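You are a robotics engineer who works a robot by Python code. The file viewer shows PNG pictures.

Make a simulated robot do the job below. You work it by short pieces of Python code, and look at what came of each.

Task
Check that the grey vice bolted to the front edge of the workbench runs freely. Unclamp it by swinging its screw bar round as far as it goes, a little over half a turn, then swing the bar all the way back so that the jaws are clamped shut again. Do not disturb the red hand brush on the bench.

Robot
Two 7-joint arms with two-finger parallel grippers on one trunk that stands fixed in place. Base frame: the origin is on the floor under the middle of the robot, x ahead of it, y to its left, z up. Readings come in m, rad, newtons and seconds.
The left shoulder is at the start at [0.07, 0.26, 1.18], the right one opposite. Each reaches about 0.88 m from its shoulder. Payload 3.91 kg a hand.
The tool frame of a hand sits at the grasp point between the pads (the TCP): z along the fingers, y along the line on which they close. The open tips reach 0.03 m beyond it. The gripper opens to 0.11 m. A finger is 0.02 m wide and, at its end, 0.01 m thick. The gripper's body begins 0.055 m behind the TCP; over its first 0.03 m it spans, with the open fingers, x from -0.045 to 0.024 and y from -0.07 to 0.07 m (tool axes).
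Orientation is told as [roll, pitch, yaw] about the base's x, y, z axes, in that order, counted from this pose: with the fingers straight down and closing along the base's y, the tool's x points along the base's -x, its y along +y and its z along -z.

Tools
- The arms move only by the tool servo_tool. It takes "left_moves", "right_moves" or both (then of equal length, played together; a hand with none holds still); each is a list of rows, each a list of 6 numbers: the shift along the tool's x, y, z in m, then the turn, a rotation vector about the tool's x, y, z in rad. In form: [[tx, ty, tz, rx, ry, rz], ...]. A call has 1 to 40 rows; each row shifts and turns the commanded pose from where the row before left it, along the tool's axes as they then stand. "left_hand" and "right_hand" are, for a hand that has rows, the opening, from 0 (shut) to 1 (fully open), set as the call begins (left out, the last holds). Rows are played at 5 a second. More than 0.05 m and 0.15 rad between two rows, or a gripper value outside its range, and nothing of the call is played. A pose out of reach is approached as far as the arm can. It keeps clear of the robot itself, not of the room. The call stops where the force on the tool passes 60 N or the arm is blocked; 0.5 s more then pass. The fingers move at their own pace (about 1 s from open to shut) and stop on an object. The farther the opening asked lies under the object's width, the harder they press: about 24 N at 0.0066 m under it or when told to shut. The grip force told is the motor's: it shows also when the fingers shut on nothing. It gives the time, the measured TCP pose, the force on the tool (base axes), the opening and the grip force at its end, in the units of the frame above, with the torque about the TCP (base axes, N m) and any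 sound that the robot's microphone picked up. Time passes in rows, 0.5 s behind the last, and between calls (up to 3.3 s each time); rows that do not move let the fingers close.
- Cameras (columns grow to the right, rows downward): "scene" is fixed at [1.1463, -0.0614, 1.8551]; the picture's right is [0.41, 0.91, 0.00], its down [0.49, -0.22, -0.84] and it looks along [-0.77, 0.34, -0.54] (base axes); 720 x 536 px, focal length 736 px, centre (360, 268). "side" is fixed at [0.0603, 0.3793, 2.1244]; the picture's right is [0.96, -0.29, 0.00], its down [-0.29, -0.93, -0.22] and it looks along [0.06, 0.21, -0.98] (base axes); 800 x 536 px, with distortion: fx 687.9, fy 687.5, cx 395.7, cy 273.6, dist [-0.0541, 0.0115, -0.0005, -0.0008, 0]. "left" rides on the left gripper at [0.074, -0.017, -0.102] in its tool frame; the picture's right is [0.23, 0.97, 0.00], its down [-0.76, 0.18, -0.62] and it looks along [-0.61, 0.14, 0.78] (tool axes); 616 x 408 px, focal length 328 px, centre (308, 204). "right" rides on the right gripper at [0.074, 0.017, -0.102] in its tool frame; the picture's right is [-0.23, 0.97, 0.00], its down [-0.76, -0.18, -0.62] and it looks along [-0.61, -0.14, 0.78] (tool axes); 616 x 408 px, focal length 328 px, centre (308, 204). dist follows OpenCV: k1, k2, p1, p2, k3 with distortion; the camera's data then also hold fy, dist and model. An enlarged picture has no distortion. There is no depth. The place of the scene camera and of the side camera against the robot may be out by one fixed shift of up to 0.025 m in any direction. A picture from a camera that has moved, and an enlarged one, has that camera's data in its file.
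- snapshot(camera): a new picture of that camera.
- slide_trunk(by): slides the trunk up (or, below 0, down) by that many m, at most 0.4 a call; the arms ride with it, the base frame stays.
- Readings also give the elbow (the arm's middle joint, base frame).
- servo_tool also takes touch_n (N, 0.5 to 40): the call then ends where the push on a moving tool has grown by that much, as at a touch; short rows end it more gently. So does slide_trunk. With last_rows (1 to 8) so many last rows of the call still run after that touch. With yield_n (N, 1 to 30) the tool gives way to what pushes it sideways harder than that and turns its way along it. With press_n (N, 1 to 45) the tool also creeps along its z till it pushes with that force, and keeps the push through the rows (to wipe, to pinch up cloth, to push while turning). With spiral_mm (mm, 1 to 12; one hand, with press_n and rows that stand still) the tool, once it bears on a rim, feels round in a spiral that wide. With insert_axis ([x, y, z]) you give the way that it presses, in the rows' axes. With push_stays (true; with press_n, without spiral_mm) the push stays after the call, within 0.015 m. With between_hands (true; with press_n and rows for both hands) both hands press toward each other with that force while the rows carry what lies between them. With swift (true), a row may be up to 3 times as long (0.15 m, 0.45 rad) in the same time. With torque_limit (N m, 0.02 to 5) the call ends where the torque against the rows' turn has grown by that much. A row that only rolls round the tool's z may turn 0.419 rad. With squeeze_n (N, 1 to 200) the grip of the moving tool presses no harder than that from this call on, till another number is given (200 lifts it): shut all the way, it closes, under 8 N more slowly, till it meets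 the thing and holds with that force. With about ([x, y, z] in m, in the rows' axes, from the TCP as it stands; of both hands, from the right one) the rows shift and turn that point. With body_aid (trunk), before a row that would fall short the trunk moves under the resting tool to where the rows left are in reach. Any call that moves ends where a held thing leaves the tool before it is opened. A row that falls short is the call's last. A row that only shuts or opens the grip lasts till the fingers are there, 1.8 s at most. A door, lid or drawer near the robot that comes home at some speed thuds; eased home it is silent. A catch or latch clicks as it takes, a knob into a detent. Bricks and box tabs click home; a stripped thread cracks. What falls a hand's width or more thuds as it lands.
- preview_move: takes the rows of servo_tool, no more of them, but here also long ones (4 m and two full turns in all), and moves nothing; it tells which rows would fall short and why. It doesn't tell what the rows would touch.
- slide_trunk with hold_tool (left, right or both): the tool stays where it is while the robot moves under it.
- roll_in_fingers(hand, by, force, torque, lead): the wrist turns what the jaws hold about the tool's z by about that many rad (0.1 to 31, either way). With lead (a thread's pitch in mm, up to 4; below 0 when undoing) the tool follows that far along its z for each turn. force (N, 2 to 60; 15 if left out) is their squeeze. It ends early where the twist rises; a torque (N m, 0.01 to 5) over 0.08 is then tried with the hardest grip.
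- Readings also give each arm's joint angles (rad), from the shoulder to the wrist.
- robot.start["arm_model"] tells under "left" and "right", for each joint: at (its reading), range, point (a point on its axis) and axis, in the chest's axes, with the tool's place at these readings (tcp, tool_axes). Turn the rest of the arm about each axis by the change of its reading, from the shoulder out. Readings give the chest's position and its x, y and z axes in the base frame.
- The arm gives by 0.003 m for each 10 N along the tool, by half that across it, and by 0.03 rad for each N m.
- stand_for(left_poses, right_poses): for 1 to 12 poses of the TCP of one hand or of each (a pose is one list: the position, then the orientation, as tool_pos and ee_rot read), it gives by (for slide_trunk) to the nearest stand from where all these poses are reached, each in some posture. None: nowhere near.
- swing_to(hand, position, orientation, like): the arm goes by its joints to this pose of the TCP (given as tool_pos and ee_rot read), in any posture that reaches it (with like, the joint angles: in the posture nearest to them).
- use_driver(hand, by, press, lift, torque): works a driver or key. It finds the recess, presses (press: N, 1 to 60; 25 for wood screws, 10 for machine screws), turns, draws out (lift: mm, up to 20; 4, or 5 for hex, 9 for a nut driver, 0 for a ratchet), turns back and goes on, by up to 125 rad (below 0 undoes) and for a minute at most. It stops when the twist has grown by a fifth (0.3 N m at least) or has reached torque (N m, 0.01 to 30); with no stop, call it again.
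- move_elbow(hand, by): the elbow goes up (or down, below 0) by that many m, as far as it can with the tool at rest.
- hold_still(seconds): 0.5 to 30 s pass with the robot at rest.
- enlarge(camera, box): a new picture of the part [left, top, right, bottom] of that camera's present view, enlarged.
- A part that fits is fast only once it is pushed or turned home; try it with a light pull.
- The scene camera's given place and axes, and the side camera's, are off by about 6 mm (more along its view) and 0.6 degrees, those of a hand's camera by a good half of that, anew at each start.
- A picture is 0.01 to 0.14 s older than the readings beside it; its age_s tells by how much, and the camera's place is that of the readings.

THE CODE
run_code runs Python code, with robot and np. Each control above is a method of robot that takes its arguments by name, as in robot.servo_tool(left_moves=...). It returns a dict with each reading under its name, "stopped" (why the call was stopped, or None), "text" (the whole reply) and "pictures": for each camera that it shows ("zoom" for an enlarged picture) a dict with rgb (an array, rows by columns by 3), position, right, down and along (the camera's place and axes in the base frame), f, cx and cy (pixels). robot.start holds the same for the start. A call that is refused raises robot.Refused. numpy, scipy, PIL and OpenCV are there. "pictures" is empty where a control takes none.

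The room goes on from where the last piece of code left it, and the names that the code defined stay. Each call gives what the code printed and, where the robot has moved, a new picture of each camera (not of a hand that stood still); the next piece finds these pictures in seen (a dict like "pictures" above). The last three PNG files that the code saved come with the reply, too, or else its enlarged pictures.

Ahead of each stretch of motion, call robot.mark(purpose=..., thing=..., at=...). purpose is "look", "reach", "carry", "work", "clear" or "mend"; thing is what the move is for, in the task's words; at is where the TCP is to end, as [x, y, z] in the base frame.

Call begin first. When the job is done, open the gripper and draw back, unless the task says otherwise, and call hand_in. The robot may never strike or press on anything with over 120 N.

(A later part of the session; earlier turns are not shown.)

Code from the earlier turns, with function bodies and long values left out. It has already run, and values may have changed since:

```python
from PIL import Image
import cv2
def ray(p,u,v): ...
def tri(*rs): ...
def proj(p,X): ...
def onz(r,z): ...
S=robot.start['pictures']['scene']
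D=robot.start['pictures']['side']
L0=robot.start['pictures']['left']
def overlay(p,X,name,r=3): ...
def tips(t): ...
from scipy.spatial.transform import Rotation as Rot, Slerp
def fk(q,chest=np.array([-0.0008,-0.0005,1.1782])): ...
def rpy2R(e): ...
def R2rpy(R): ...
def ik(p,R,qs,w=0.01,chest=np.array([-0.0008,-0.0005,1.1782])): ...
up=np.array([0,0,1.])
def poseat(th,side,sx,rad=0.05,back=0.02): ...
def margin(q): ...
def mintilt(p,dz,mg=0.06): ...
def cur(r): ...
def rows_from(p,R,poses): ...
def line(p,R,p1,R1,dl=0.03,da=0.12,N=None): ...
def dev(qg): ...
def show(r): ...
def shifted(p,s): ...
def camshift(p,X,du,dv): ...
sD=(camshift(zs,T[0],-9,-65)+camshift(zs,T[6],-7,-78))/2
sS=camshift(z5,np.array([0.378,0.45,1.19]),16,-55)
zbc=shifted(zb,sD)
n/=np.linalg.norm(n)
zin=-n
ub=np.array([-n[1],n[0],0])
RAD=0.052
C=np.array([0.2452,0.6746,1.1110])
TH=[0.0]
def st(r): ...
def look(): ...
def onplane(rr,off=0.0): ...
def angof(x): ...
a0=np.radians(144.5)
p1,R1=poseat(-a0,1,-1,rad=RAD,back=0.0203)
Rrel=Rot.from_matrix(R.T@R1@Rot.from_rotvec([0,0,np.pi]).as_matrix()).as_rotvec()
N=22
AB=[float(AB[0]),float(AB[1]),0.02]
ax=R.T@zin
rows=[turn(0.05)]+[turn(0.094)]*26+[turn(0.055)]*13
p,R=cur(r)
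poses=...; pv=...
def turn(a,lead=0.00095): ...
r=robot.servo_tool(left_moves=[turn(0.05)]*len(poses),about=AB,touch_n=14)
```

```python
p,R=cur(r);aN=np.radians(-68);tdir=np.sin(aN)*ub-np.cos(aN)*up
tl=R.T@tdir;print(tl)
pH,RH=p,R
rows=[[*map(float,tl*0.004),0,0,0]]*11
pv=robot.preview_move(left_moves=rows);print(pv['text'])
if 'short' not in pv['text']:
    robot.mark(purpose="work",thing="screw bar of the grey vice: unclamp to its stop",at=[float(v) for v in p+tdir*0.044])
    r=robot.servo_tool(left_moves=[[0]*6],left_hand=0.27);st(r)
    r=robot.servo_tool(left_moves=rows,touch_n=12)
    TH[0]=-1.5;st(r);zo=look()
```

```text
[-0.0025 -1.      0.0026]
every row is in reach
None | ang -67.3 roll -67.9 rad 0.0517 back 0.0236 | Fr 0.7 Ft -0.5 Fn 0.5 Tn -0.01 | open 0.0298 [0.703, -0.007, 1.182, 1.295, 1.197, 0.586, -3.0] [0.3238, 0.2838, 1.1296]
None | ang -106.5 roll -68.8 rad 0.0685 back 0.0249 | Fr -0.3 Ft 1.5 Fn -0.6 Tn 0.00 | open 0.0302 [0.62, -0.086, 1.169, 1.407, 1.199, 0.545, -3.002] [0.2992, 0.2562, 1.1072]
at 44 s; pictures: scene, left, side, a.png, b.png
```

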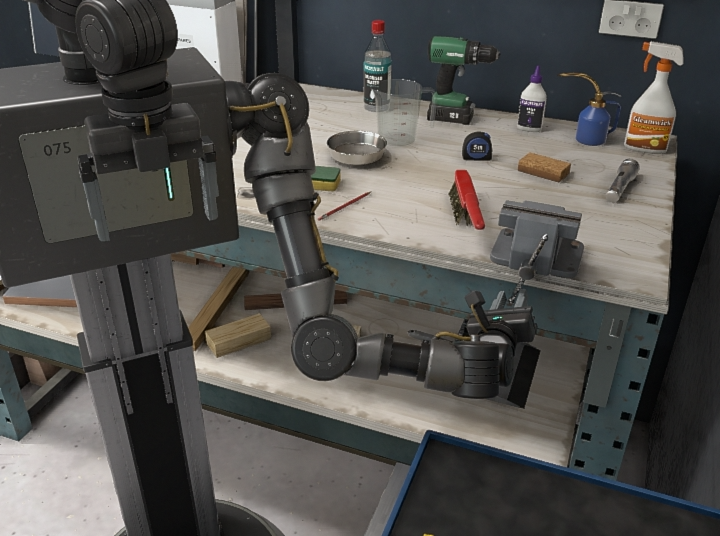

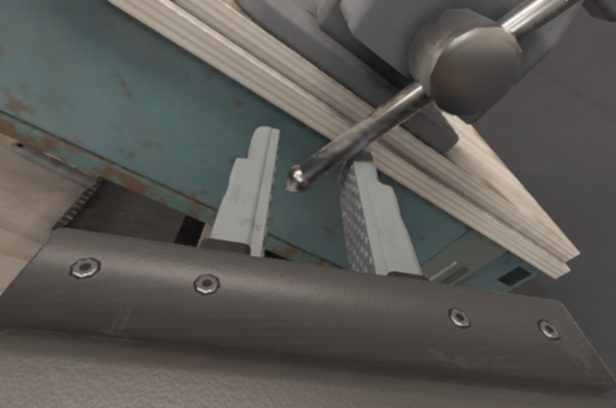

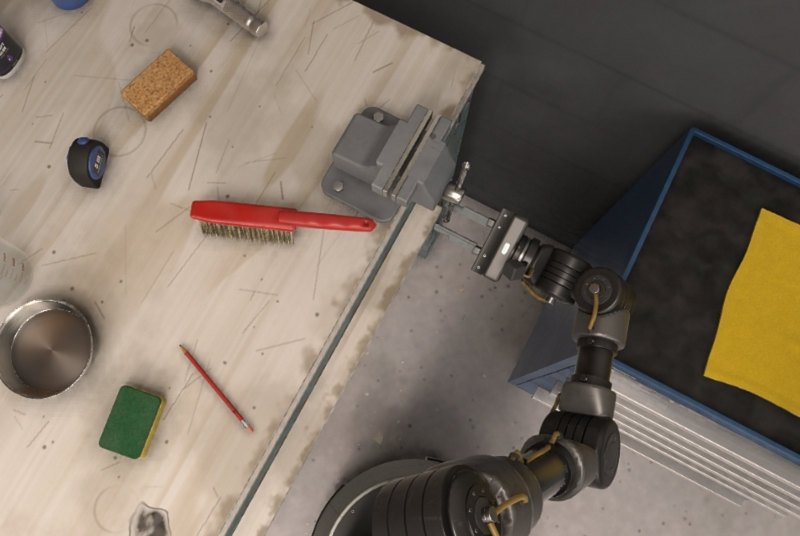

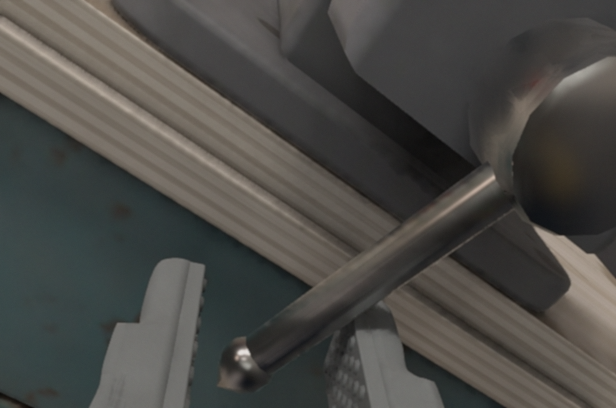

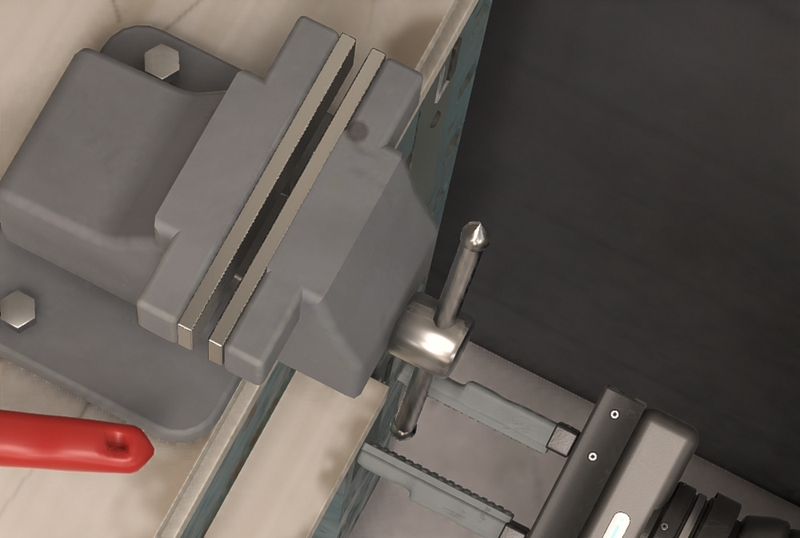

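```python
ab=angof(onplane(ray(zbc,475,236),0.0048));print(ab)
aBar=np.radians(ab[0]-180)     # pushed arm; shut at +180 deg
LEAD=0.00093
def off(a): return LEAD*(np.pi-a)
def peg(a,roll,extra=0.0,rad=0.055,abar=None):
    if abar is None:abar=a-0.3
    return C+rad*(np.cos(a)*ub+np.sin(a)*up)+n*(0.02+off(abar)+extra),poseat(-roll,1,-1)[1]
p,R=cur(r)
aS=aBar+np.radians(27)
hop1=[(p+n*0.011,R),(p+n*0.023,R)]
pS,RS=peg(aS,np.radians(-45),0.023,abar=aBar)
hop2=line(*hop1[-1],pS,RS,N=4)+[peg(aS,np.radians(-40),0.013,abar=aBar),peg(aS,np.radians(-35),0.005,abar=aBar),peg(aS,np.radians(-30),0,abar=aBar)]
ROLL=np.radians(-30)
circ=[peg(aS-0.088*k,ROLL) for k in range(1,31)]
pv=robot.preview_move(left_moves=rows_from(p,R,hop1+hop2+circ));print(pv['text'])
if 'short' not in pv['text']:
    robot.mark(purpose="reach",thing="screw bar of the grey vice",at=[float(v) for v in hop2[-1][0]])
    r=robot.servo_tool(left_moves=rows_from(p,R,hop1))
    r=robot.servo_tool(left_moves=rows_from(*hop1[-1],hop2),left_hand=0.0);st(r)
    if r['stopped'] is None and np.linalg.norm(r['left_force'])<4:
        robot.mark(purpose="work",thing="screw bar of the grey vice: unclamp to its stop",at=[float(v) for v in circ[-1][0]])
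        r=robot.servo_tool(left_moves=rows_from(*hop2[-1],circ),touch_n=12)
        TH[0]=-3;st(r)
    zo=look()
```

```text
(np.float64(74.5), np.float64(0.0757))
every row is in reach
None | ang -78.2 roll -29.7 rad 0.0537 back 0.0242 | Fr -0.0 Ft -0.1 Fn 1.1 Tn 0.02 | open 0.0002 [0.731, -0.044, 1.286, 1.33, 1.082, 0.66, -2.377] [0.333, 0.2747, 1.1345]
None | ang -229.6 roll -29.9 rad 0.0566 back 0.0259 | Fr -1.0 Ft 2.1 Fn -1.1 Tn -0.01 | open 0.0002 [0.682, -0.171, 1.105, 1.82, 1.059, 0.49, -2.747] [0.3182, 0.2262, 1.1246]
at 53 s; pictures: scene, left, side, a.png, b.png
```

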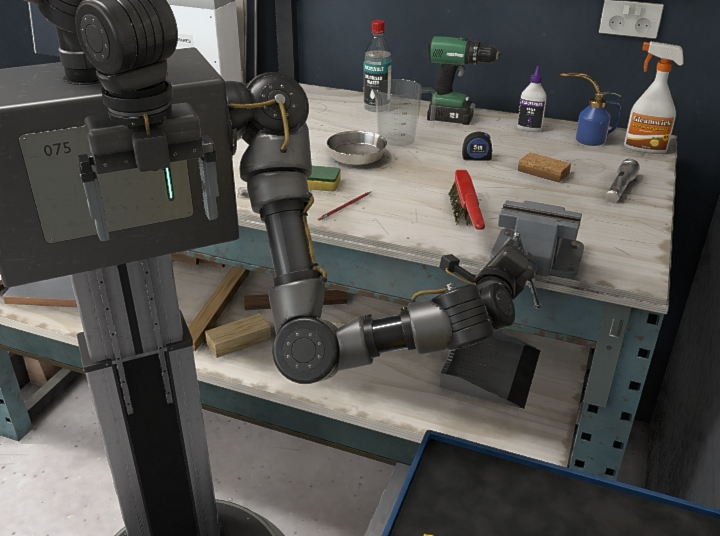

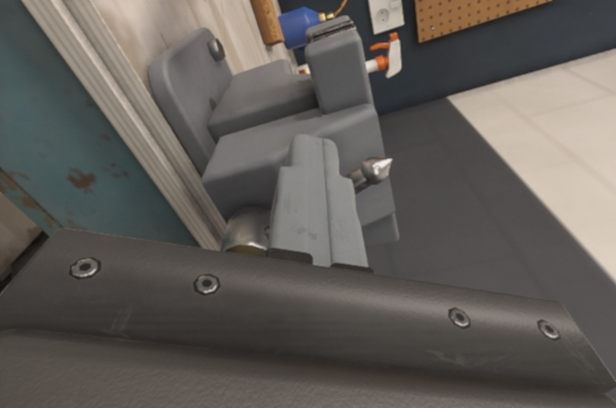

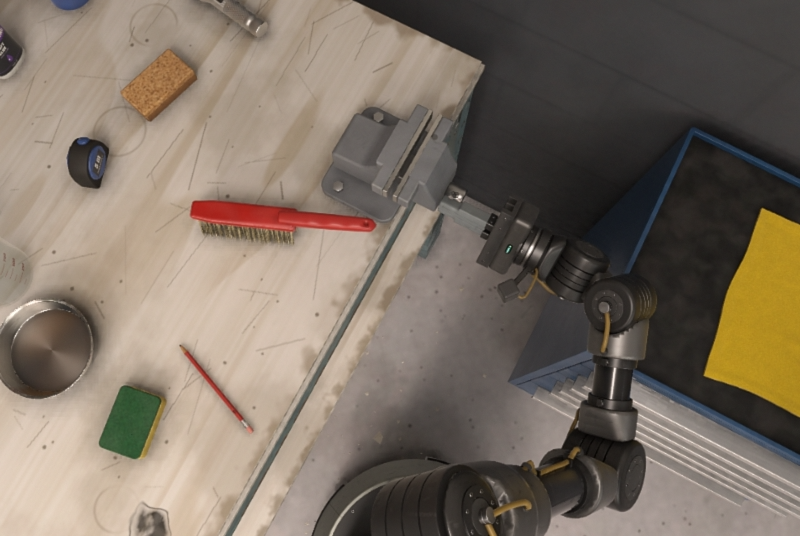

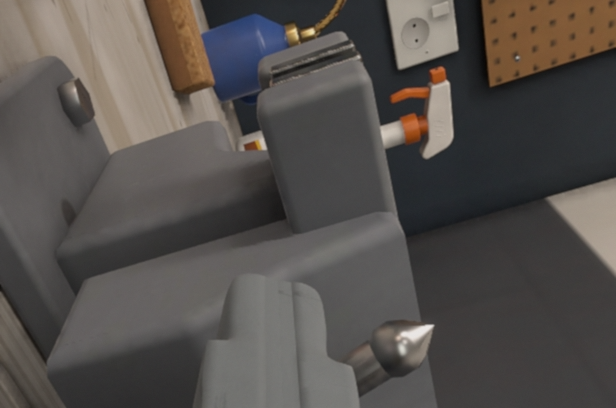

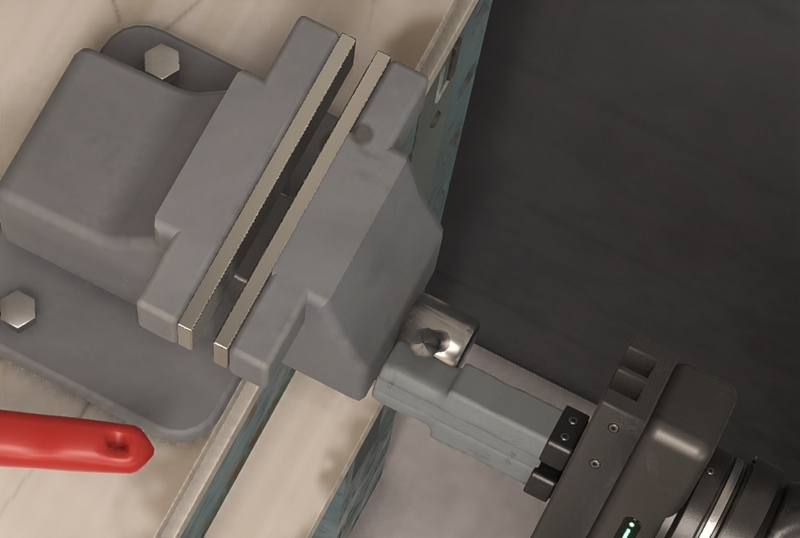

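```python
aCmd=aS-0.088*30
def go_round(a_from,da,N,touch=12):
    ps=[peg(a_from+da*k/N,ROLL) for k in range(1,N+1)]
    rows=rows_from(*peg(a_from,ROLL),ps)
    pv=robot.preview_move(left_moves=rows)
    if 'short' in pv['text']:
        print(pv['text']);return None
    return robot.servo_tool(left_moves=rows,touch_n=touch)
robot.mark(purpose="work",thing="screw bar of the grey vice: unclamp to its stop",at=[float(v) for v in peg(aCmd-2*np.pi,ROLL)[0]])
rr=go_round(aCmd,-2*np.pi,40)
if rr is not None:
    r=rr;TH[0]=aCmd-np.pi-0.2;st(r);print(r['time_s'])
    if r['stopped'] is None:aCmd-=2*np.pi
    zo=look()
```

```text
None | ang -589.5 roll -29.7 rad 0.0561 back 0.0296 | Fr -0.3 Ft 0.3 Fn -0.8 Tn -0.01 | open 0.0002 [0.696, -0.18, 1.122, 1.812, 1.042, 0.506, -2.744] [0.3233, 0.221, 1.127]
67.5
at 67 s; pictures: scene, left, side, a.png, b.png
```

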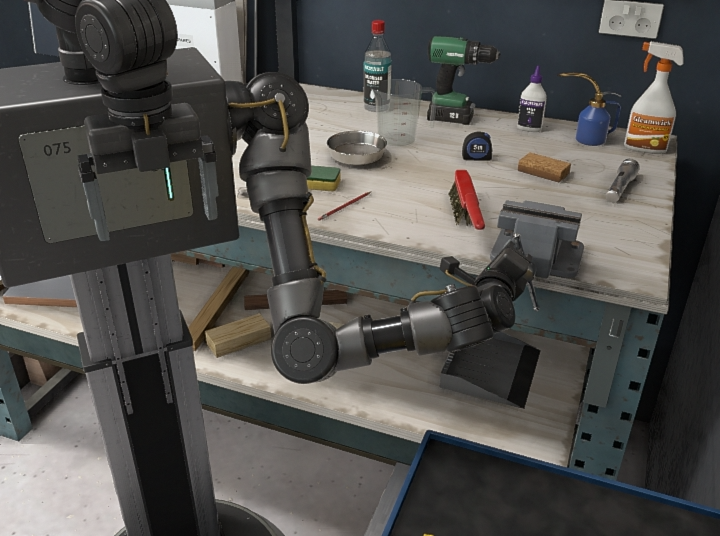

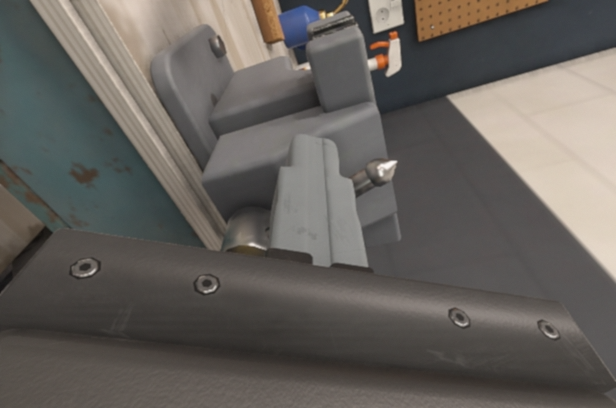

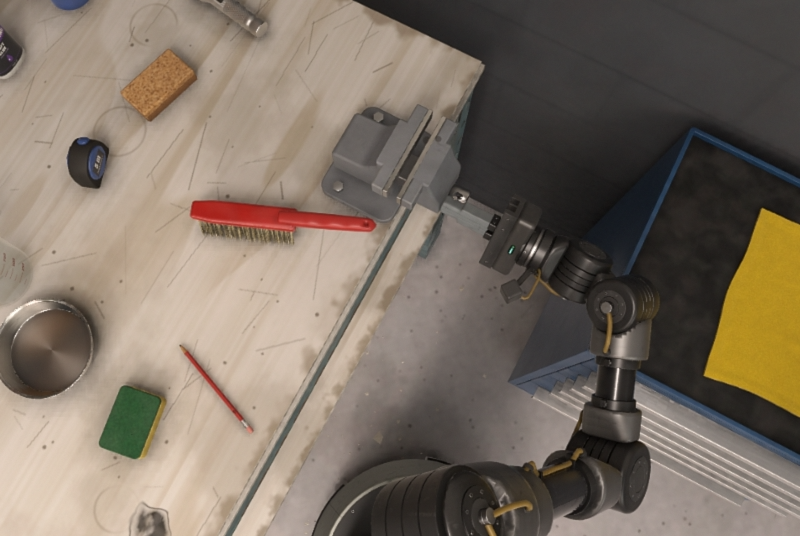

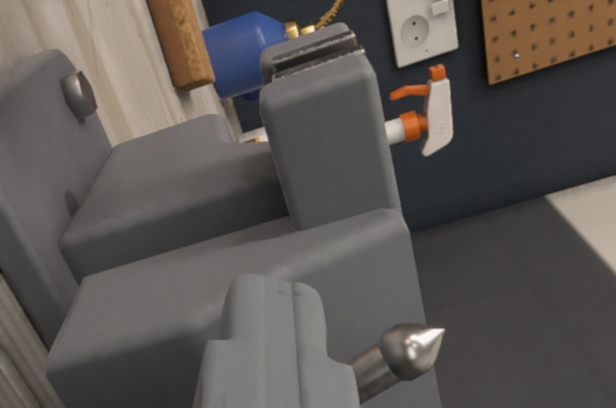

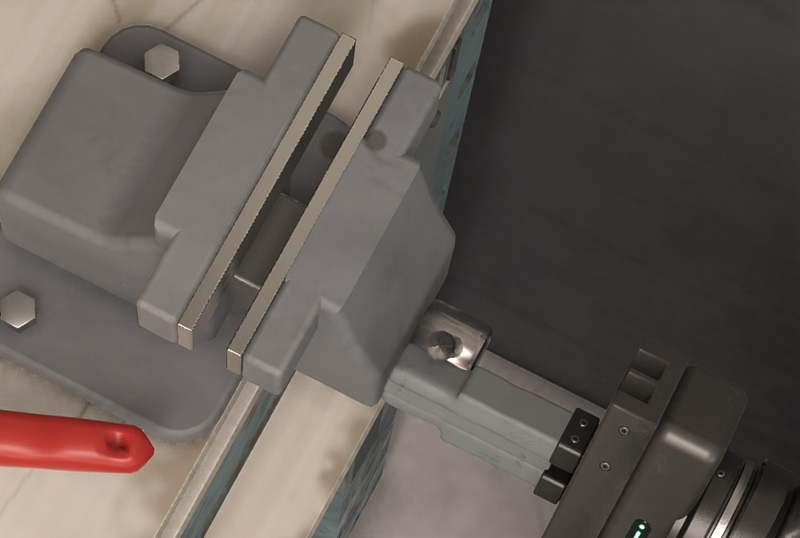

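```python
Sc=shifted(S,sS);Dc=shifted(D,sD)
print('cab corner',tri(ray(Sc,428,431),ray(Dc,592,352),ray(L0,296,69)))
for uv in((57,82),(8,162)):
    for z in(1.11,1.13):print('slide rear',(onz(ray(zbc,*uv),z)-C)@n)
print('fixed jaw face',(onz(ray(zbc,355,37),1.1895)-C)@n,'moving face start',(onz(ray(zbc,362,43),1.1895)-C)@n,'now',(onz(ray(zbc,391,58),1.1895)-C)@n)
q=np.array(r['left_joint angles']);chn=np.array(r['chest position'])
for ex in(0,0.04,0.08):
    for a in(0,-90,-180,-270):
        pp,RR=peg(np.radians(a-720),ROLL,ex,rad=0.042);qq,e=ik(pp,RR,q,chest=chn);P=fk(qq,chn)[2]
        print(ex,a,qq.round(2),round(e,4),P[3].round(3),P[4].round(3),P[5].round(3))
a=robot.enlarge(camera="scene",box=[260,200,600,450])['pictures']['zoom'];Image.fromarray(a['rgb']).save('a.png')
```

```text
cab corner (array([0.4077, 0.3859, 0.968 ]), [np.float64(0.00029383806751855963), np.float64(0.003837043073615699), np.float64(0.003660623038996002)])
slide rear -0.19855750545799886
slide rear -0.19288877672093335
slide rear -0.1993215284753831
slide rear -0.19363767718649225
fixed jaw face -0.07735207941942264 moving face start -0.07358572393562253 now -0.06001845373962011
0 0 [ 0.83 -0.03  1.26  1.38  1.03  0.68 -2.54] 0.0001 [0.357 0.279 1.161] [0.462 0.488 1.155] [0.434 0.545 1.111]
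0 -90 [ 0.75 -0.11  1.3   1.43  1.03  0.67 -2.45] 0.0001 [0.334 0.25  1.137] [0.437 0.46  1.114] [0.405 0.515 1.069]
0 -180 [ 0.68 -0.21  1.18  1.72  1.05  0.55 -2.61] 0.0 [0.314 0.21  1.123] [0.409 0.423 1.146] [0.377 0.484 1.111]
0 -270 [ 0.76 -0.13  1.14  1.67  1.05  0.57 -2.7 ] 0.0 [0.341 0.24  1.144] [0.437 0.45  1.187] [0.407 0.513 1.153]
0.04 0 [ 0.89 -0.08  1.28  1.34  1.05  0.78 -2.5 ] 0.0002 [0.37  0.26  1.176] [0.486 0.463 1.161] [0.462 0.517 1.111]
0.04 -90 [ 0.8  -0.15  1.32  1.39  1.05  0.76 -2.42] 0.0002 [0.348 0.233 1.152] [0.462 0.435 1.12 ] [0.434 0.486 1.069]
0.04 -180 [ 0.72 -0.26  1.17  1.68  1.08  0.64 -2.58] 0.0001 [0.325 0.19  1.137] [0.434 0.397 1.152] [0.405 0.456 1.111]
0.04 -270 [ 0.81 -0.19  1.13  1.63  1.08  0.66 -2.67] 0.0001 [0.352 0.219 1.158] [0.461 0.423 1.193] [0.436 0.484 1.153]
0.08 0 [ 0.95 -0.12  1.33  1.29  1.06  0.89 -2.46] 0.0002 [0.383 0.244 1.195] [0.51  0.439 1.167] [0.491 0.489 1.111]
0.08 -90 [ 0.87 -0.19  1.36  1.34  1.06  0.86 -2.38] 0.0002 [0.363 0.217 1.171] [0.486 0.411 1.126] [0.462 0.458 1.069]
0.08 -180 [ 0.78 -0.31  1.18  1.63  1.11  0.74 -2.53] 0.0001 [0.337 0.172 1.154] [0.459 0.371 1.158] [0.433 0.427 1.111]
0.08 -270 [ 0.86 -0.24  1.13  1.58  1.12  0.75 -2.62] 0.0001 [0.363 0.2   1.175] [0.485 0.397 1.199] [0.464 0.456 1.153]
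at 67 s; pictures: a.png
```

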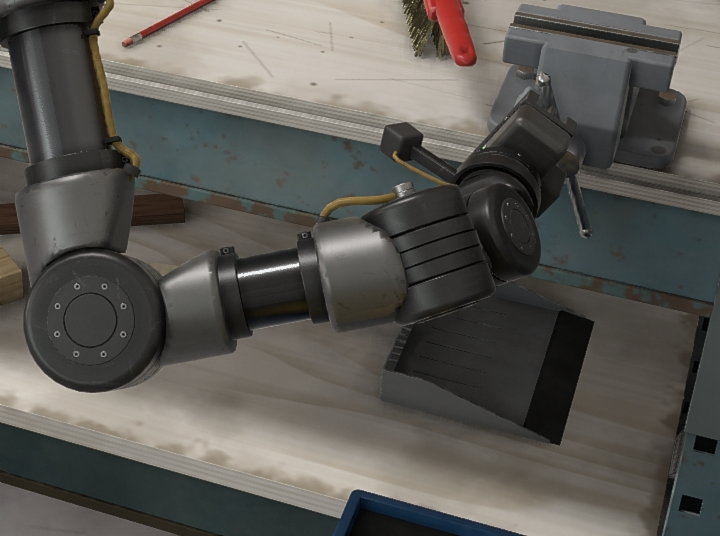

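```python
LEAD=0.006/(2*np.pi)
def jaw():
    b=shifted(robot.enlarge(camera="side",box=[370,100,520,250])['pictures']['zoom'],sD)
    g=b['rgb'].astype(np.float32).mean(2)
    ss=np.arange(-0.10,0.05,0.0002);ls=np.arange(0.035,0.08,0.0004)
    X=C[None,None]+ss[None,:,None]*n+ls[:,None,None]*ub;X[...,2]=1.1895
    d=X-b['position'];w=d@b['along']
    return cv2.remap(g,(b['cx']+b['f']*(d@b['right'])/w).astype(np.float32),(b['cy']+b['f']*(d@b['down'])/w).astype(np.float32),cv2.INTER_LINEAR)
J0=jaw();i0=int((0.10-0.0615)/0.0002);tpl=J0[:85,i0:i0+115]
def jawpos():
    m=cv2.matchTemplate(jaw()[:85],tpl,cv2.TM_CCOEFF_NORMED)[0];return round(13.15+(m.argmax()-i0)*0.2,1),round(float(m.max()),2)
print(jawpos())
radCmd=0.055
def go_round(da,N,rad1,touch=12,dn=0.0):
    ps=[peg(aCmd+da*k/N,ROLL,extra=dn*k/N,rad=radCmd+(rad1-radCmd)*k/N) for k in range(N+1)]
    rows=rows_from(*ps[0],ps[1:])
    pv=robot.preview_move(left_moves=rows)
    if 'short' in pv['text']:
        print(pv['text']);return None
    return robot.servo_tool(left_moves=rows,**({'touch_n':touch} if touch else {}))
robot.mark(purpose="work",thing="screw bar of the grey vice: unclamp to its stop",at=[float(v) for v in peg(aCmd-6*np.pi,ROLL,rad=0.045)[0]])
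for i in range(3):
    rr=go_round(-2*np.pi,40,0.045,dn=0.001 if i==0 else 0)
    if rr is None:break
    r=rr;TH[0]=aCmd-np.pi-0.2;st(r);print(r['time_s'],jawpos())
    if r['stopped'] is not None:break
    aCmd-=2*np.pi;radCmd=0.045
zo=look()
```

```text
(np.float64(13.2), 1.0)
None | ang -950.7 roll -29.8 rad 0.0475 back 0.0395 | Fr -0.3 Ft 1.9 Fn -0.7 Tn 0.00 | open 0.0002 [0.716, -0.187, 1.136, 1.772, 1.04, 0.541, -2.716] [0.3275, 0.2151, 1.1351]
80.6 (np.float64(19.4), 0.97)
None | ang -1308.7 roll -29.8 rad 0.0465 back 0.0443 | Fr 0.5 Ft 1.0 Fn -1.0 Tn 0.01 | open 0.0002 [0.733, -0.206, 1.161, 1.77, 1.016, 0.562, -2.716] [0.3311, 0.2108, 1.1366]
92.2 (np.float64(25.2), 0.96)
None | ang -1670.4 roll -29.8 rad 0.0467 back 0.0492 | Fr -0.5 Ft 1.9 Fn -0.8 Tn -0.05 | open 0.0002 [0.749, -0.211, 1.168, 1.761, 1.009, 0.579, -2.717] [0.3359, 0.2087, 1.1436]
103.9 (np.float64(31.4), 0.96)
at 104 s; pictures: scene, left, side, a.png, b.png
```

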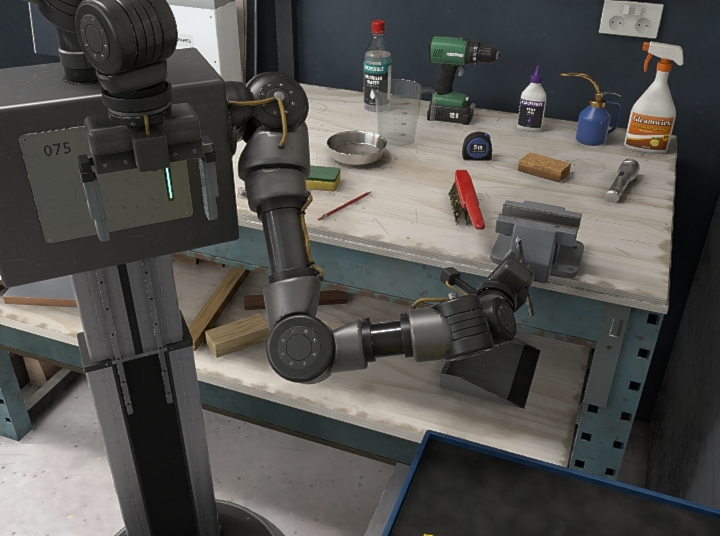

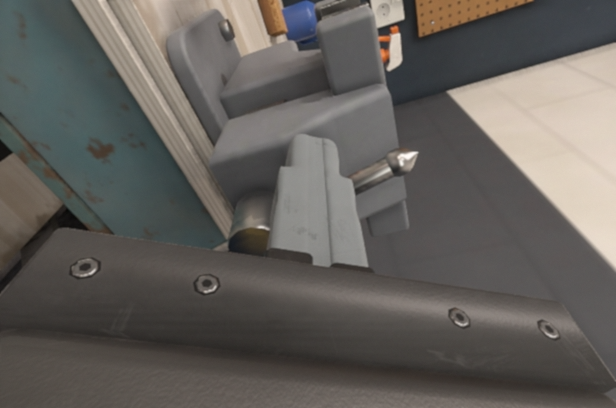

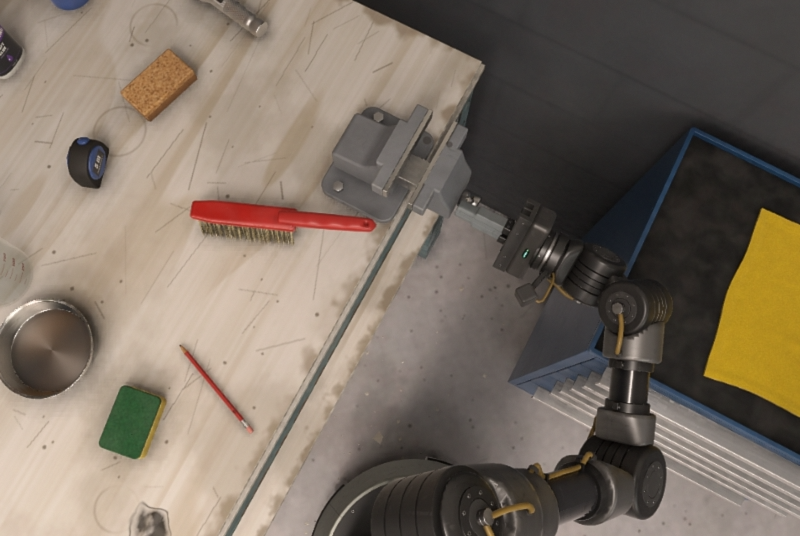

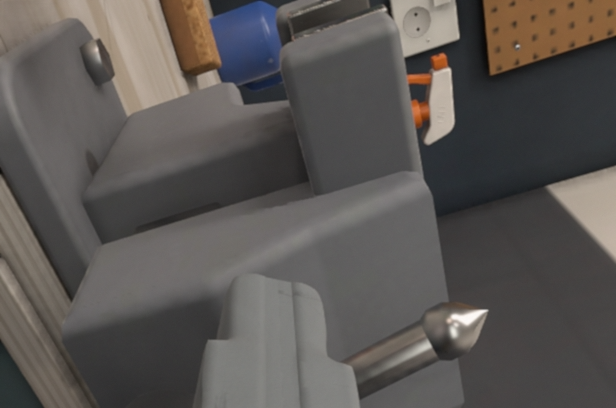

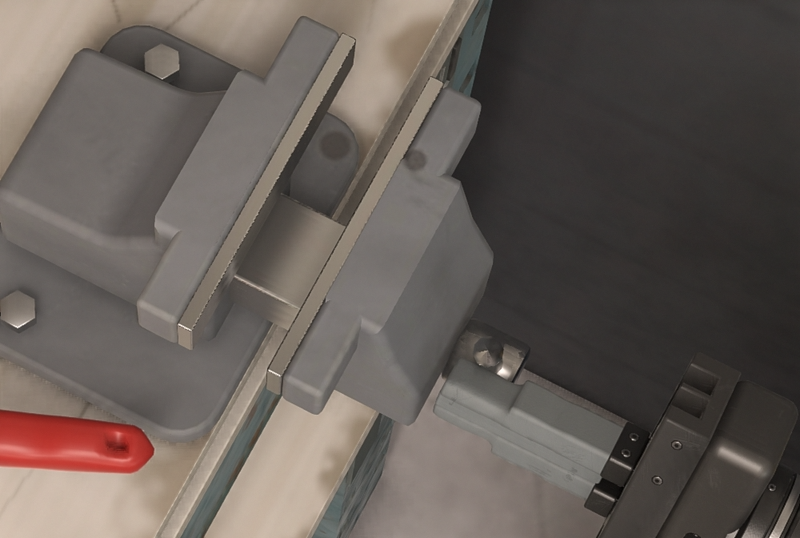

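```python
def drift(r):
    return float(np.clip(0.4*((peg(aCmd,ROLL)[0]-cur(r)[0])@n),-0.001,0.001))
def open_more(k):
    global r,aCmd
    robot.mark(purpose="work",thing="screw bar of the grey vice: unclamp to its stop",at=[float(v) for v in peg(aCmd-2*k*np.pi,ROLL,rad=0.045)[0]])
    j0=jawpos()[0]
    for i in range(k):
        rr=go_round(-2*np.pi,40,0.045,dn=drift(r))
        if rr is None:break
        r=rr;TH[0]=aCmd-np.pi-0.2;st(r);j=jawpos();print(r['time_s'],j)
        if r['stopped'] is not None:break
        aCmd-=2*np.pi
        if abs(j[0]-j0-6)>1:break
        j0=j[0]
open_more(4)
zo=look()
```

```text
None | ang -2029.0 roll -29.9 rad 0.0459 back 0.0599 | Fr -1.5 Ft 2.4 Fn -0.1 Tn -0.00 | open 0.0002 [0.773, -0.236, 1.19, 1.765, 0.981, 0.607, -2.724] [0.3418, 0.2006, 1.146]
115.6 (np.float64(37.4), 0.91)
None | ang -2391.4 roll -29.9 rad 0.0451 back 0.0640 | Fr -0.7 Ft 2.5 Fn -0.3 Tn -0.04 | open 0.0002 [0.778, -0.241, 1.192, 1.758, 0.984, 0.618, -2.719] [0.3423, 0.197, 1.1499]
127.3 (np.float64(43.6), 0.9)
None | ang -2750.4 roll -29.7 rad 0.0477 back 0.0664 | Fr 0.5 Ft 1.2 Fn -0.4 Tn 0.00 | open 0.0002 [0.787, -0.246, 1.199, 1.754, 0.974, 0.628, -2.719] [0.3437, 0.1974, 1.1564]
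139.0 (np.float64(49.6), 0.92)
None | ang -3111.0 roll -29.8 rad 0.0468 back 0.0753 | Fr 0.1 Ft 0.5 Fn 0.6 Tn -0.02 | open 0.0002 [0.813, -0.269, 1.229, 1.754, 0.944, 0.66, -2.724] [0.3465, 0.1883, 1.1608]
150.8 (np.float64(55.6), 0.86)
at 151 s; pictures: scene, left, side, a.png, b.png
```

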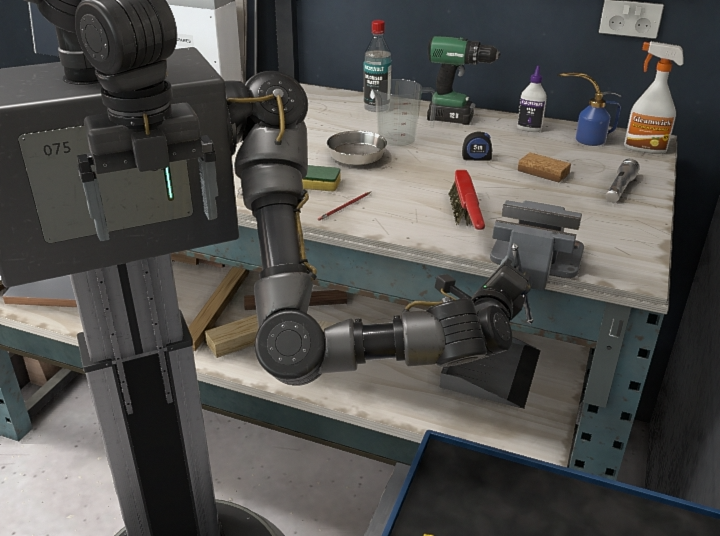

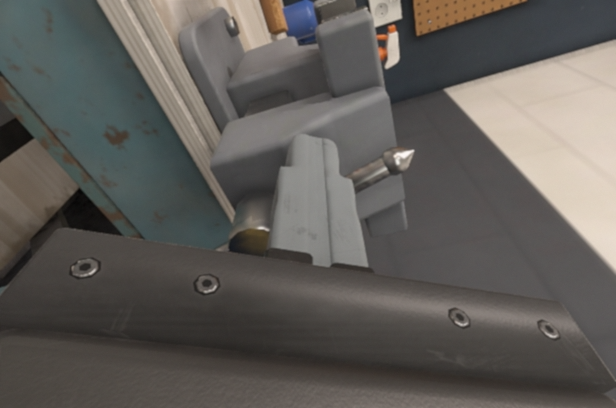

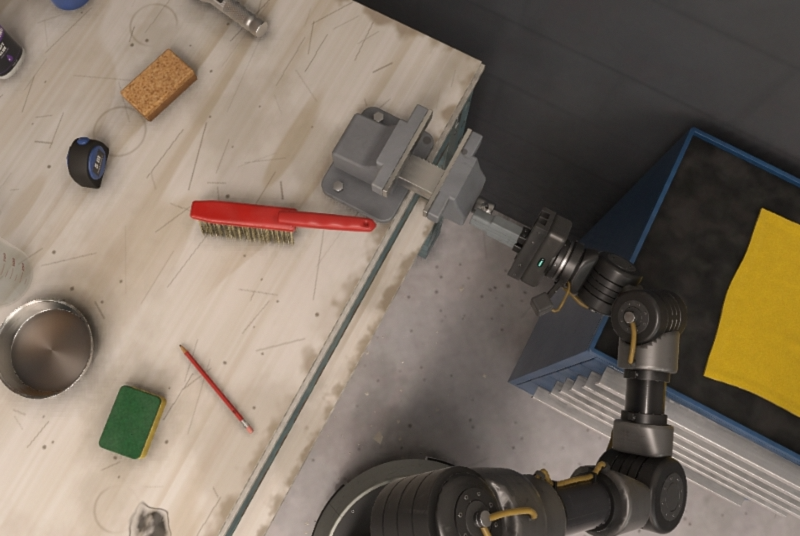

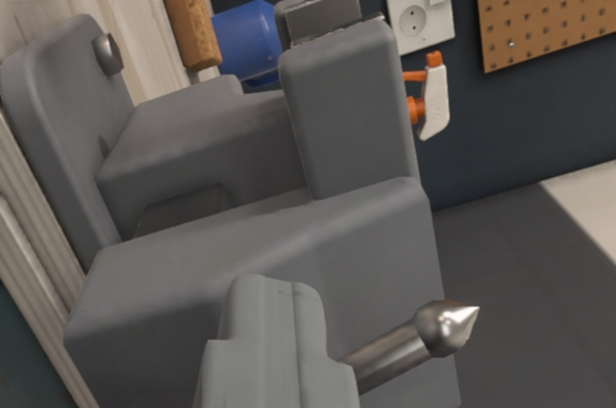

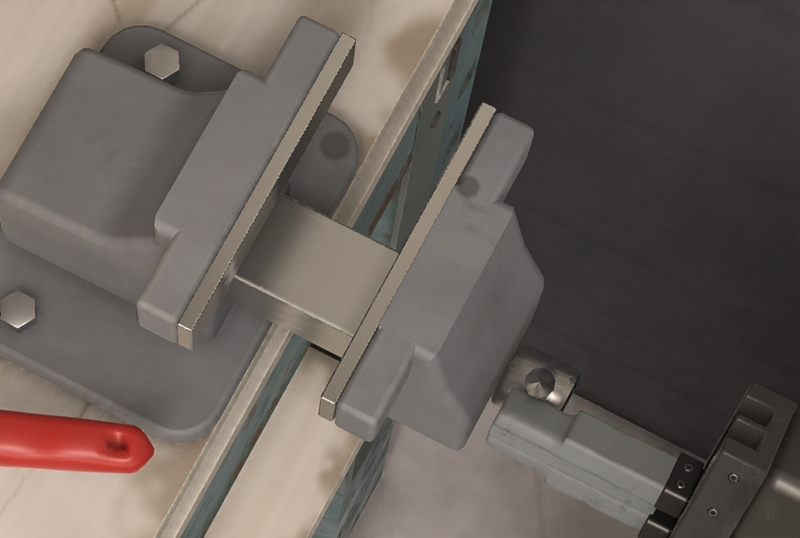

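```python
open_more(4)
zo=look()
```

```text
None | ang -3471.2 roll -29.8 rad 0.0464 back 0.0779 | Fr -0.9 Ft 0.6 Fn 1.1 Tn -0.04 | open 0.0002 [0.822, -0.272, 1.234, 1.747, 0.939, 0.668, -2.724] [0.352, 0.1874, 1.1662]
162.4 (np.float64(61.8), 0.83)
None | ang -3829.1 roll -29.8 rad 0.0466 back 0.0860 | Fr -0.2 Ft 1.1 Fn -0.8 Tn -0.04 | open 0.0002 [0.719, -0.225, 1.03, 1.707, 1.187, 0.618, -2.634] [0.3306, 0.1988, 1.1375]
174.5 (np.float64(67.8), 0.84)
None | ang -4189.0 roll -29.8 rad 0.0460 back 0.0956 | Fr -0.4 Ft 1.4 Fn -1.6 Tn -0.01 | open 0.0002 [0.728, -0.232, 1.019, 1.693, 1.208, 0.635, -2.618] [0.3329, 0.1988, 1.1396]
186.2 (np.float64(73.8), 0.85)
stopped in row 34 (left hand): the force on the tool changed by as much as was asked; the commanded pose now lies on the row's line, as far along as the tool got | ang -4478.0 roll -30.0 rad 0.0461 back 0.0993 | Fr 0.5 Ft 4.9 Fn 0.8 Tn -0.01 | open 0.0002 [0.712, -0.271, 1.131, 1.614, 1.171, 0.66, -2.484] [0.3238, 0.1871, 1.1361]
196.2 (np.float64(78.6), 0.86)
at 196 s; pictures: scene, left, side, a.png, b.png
```

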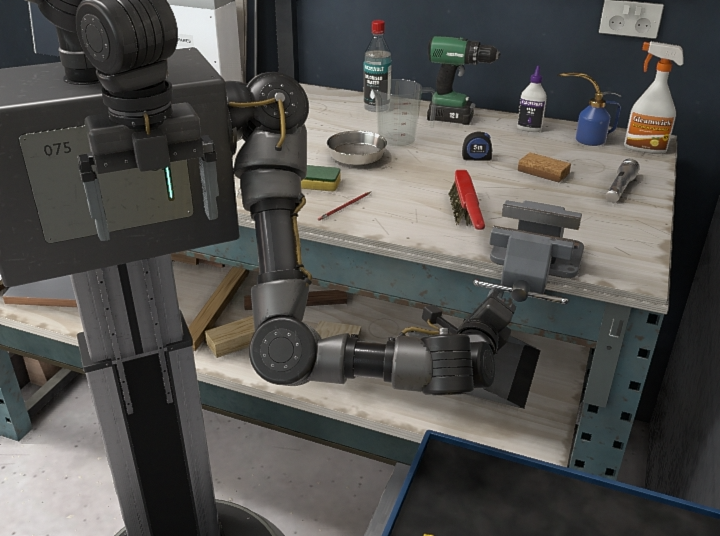

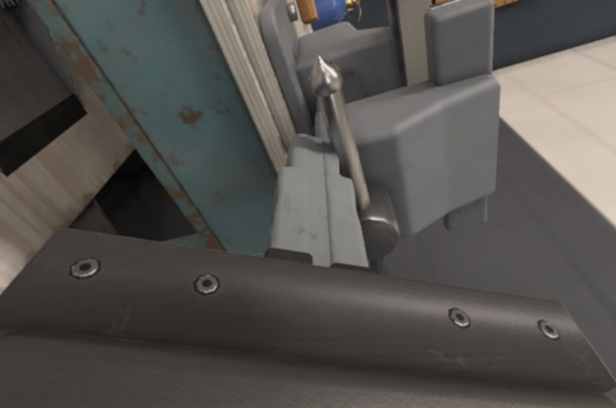

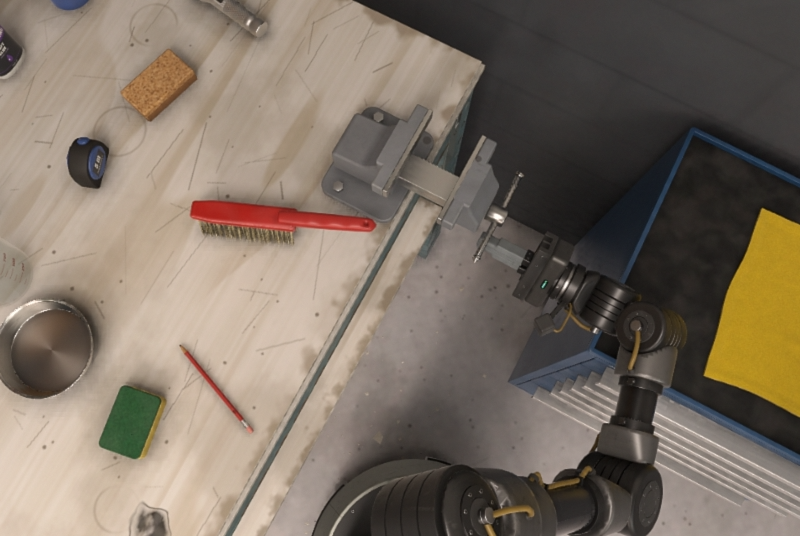

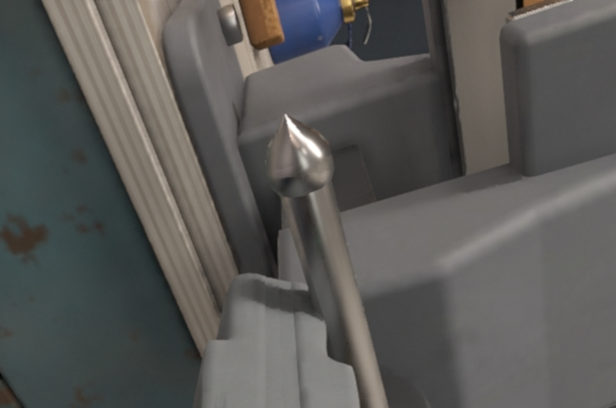

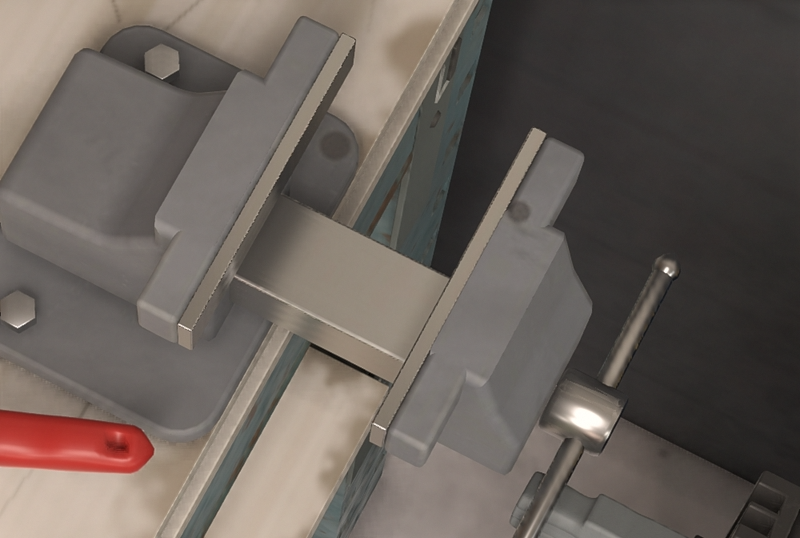

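```python
RB_=0.051
def pegb(a,rad=RB_):
    abar=max(a+np.radians(20)-np.pi,np.radians(-4500))
    return peg(a,ROLL,0.0005,rad,abar=abar)
def back_round(da,N,rad0=RB_,touch=None,corr=True):
    global r,aCmd
    ps=[pegb(aCmd+da*k/N,rad0+(RB_-rad0)*min(1,k/10)) for k in range(N+1)]
    dn=float(np.clip(0.3*((ps[0][0]-cur(r)[0])@n),-0.001,0.001)) if corr else 0
    ps=[(a+n*dn*k/N,b) for k,(a,b) in enumerate(ps)]
    rows=rows_from(*ps[0],ps[1:])
    pv=robot.preview_move(left_moves=rows)
    if 'short' in pv['text']:
        print(pv['text']);return False
    r=robot.servo_tool(left_moves=rows,**({'touch_n':touch} if touch else {}))
    TH[0]=aCmd+da;st(r)
    if r['stopped'] is not None:return False
    aCmd+=da
    j=jawpos();exp=1000*off(aCmd+np.radians(20)-np.pi);print(r['time_s'],'jaw',j,'expected',round(exp,1))
    return abs(j[0]-exp)<1.5 and np.linalg.norm(r['left_force'])<8
aCmd=np.radians(-4479)
robot.mark(purpose="work",thing="screw bar of the grey vice: swing back to clamp the jaws shut",at=[float(v) for v in pegb(np.radians(340))[0]])
ok=back_round(np.radians(480),40,rad0=0.045)
if ok: ok=back_round(np.radians(720),40)
zo=look()
```

```text
None | ang -4001.7 roll -29.9 rad 0.0466 back 0.0938 | Fr -1.0 Ft -3.2 Fn 0.6 Tn 0.06 | open 0.0002 [0.857, -0.051, 1.232, 1.175, 1.248, 0.796, -2.274] [0.3631, 0.2686, 1.1683]
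204.7 jaw (np.float64(73.0), 0.85) expected 72.3
None | ang -3278.8 roll -29.9 rad 0.0477 back 0.0790 | Fr -0.9 Ft -1.9 Fn -1.1 Tn -0.00 | open 0.0002 [0.834, -0.035, 1.216, 1.194, 1.236, 0.757, -2.297] [0.3597, 0.2756, 1.1605]
213.2 jaw (np.float64(60.8), 0.83) expected 60.3
at 213 s; pictures: scene, left, side, a.png, b.png
```

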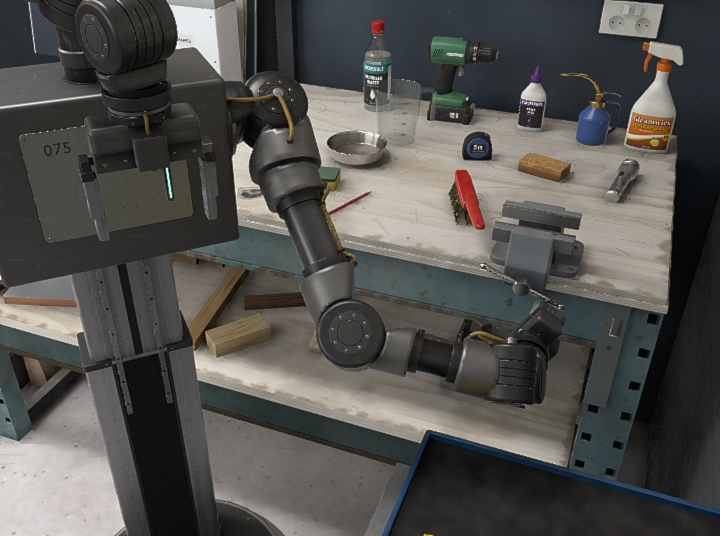

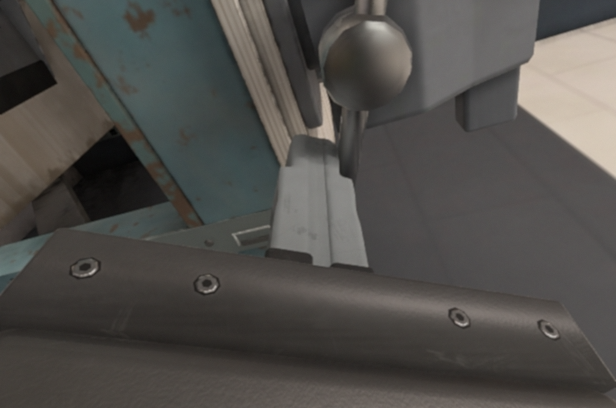

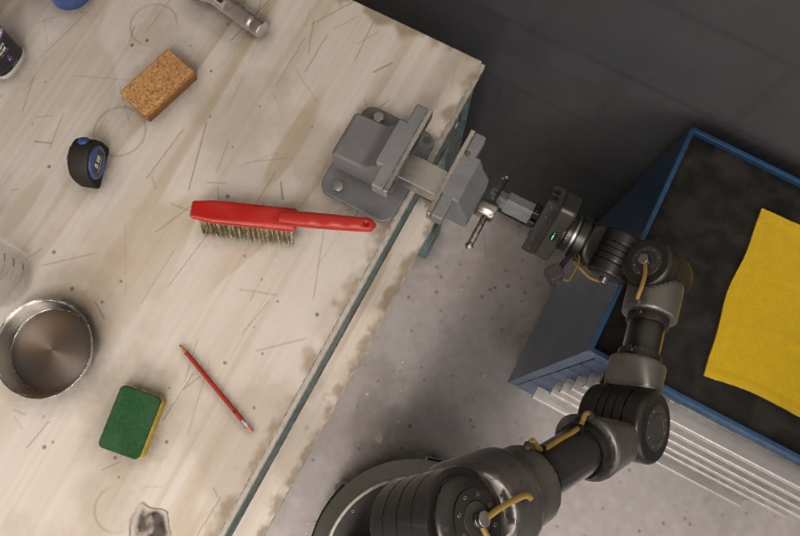

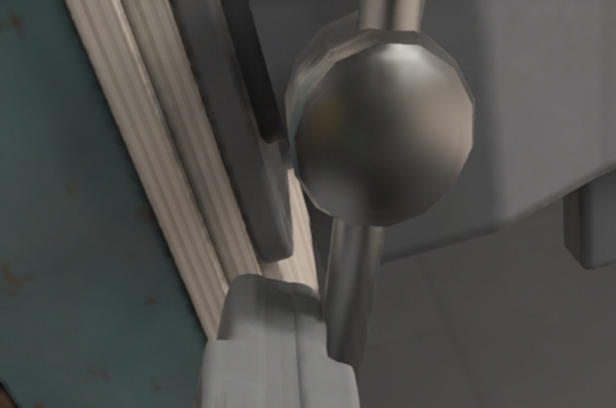

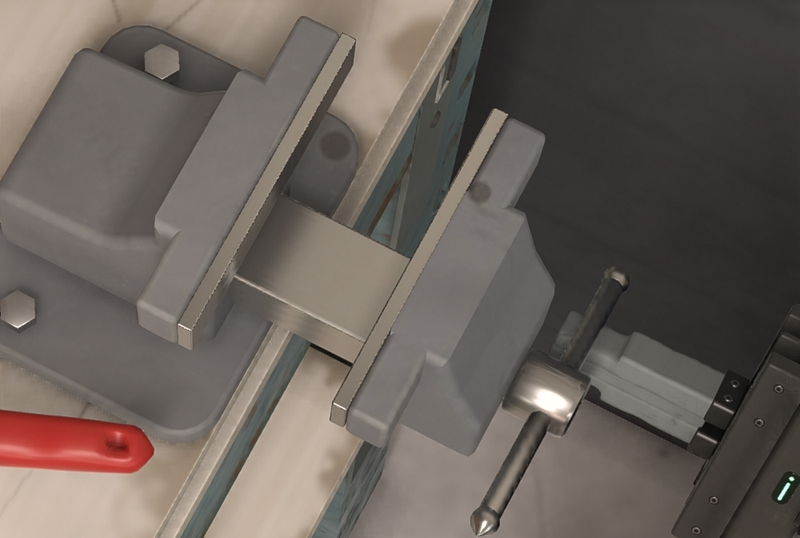

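```python
robot.mark(purpose="work",thing="screw bar of the grey vice: swing back to clamp the jaws shut",at=[float(v) for v in pegb(np.radians(340))[0]])
for da in(720,720,720,720,660):
    ok=back_round(np.radians(da),40)
    if not ok:break
print(ok,np.degrees(aCmd))
zo=look()
```

```text
None | ang -2558.4 roll -29.9 rad 0.0471 back 0.0669 | Fr -0.0 Ft -1.4 Fn 0.4 Tn 0.03 | open 0.0002 [0.81, -0.021, 1.194, 1.215, 1.236, 0.717, -2.313] [0.3549, 0.2806, 1.1541]
221.7 jaw (np.float64(48.6), 0.92) expected 48.3
None | ang -1839.2 roll -29.9 rad 0.0478 back 0.0561 | Fr -0.0 Ft -0.7 Fn -0.6 Tn 0.03 | open 0.0002 [0.801, -0.019, 1.211, 1.241, 1.194, 0.707, -2.342] [0.3468, 0.2845, 1.1501]
230.2 jaw (np.float64(36.6), 0.91) expected 36.3
None | ang -1118.1 roll -29.9 rad 0.0493 back 0.0451 | Fr -0.3 Ft -2.1 Fn 0.4 Tn 0.01 | open 0.0002 [0.768, 0.016, 1.154, 1.222, 1.251, 0.651, -2.318] [0.3443, 0.2938, 1.1445]
238.8 jaw (np.float64(24.4), 0.97) expected 24.3
None | ang -400.4 roll -29.9 rad 0.0488 back 0.0313 | Fr 1.9 Ft -0.8 Fn 0.9 Tn 0.03 | open 0.0002 [0.745, 0.024, 1.157, 1.244, 1.229, 0.621, -2.337] [0.3354, 0.2986, 1.1412]
247.9 jaw (np.float64(12.4), 0.98) expected 12.3
None | ang 257.8 roll -29.7 rad 0.0503 back 0.0216 | Fr -1.5 Ft -1.9 Fn -0.7 Tn 0.01 | open 0.0002 [0.641, -0.07, 1.161, 1.419, 1.194, 0.557, -2.365] [0.308, 0.2623, 1.1115]
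256.4 jaw (np.float64(1.3), 0.87) expected 1.3
True 260.9999999999998
at 256 s; pictures: scene, left, side, a.png, b.png
```

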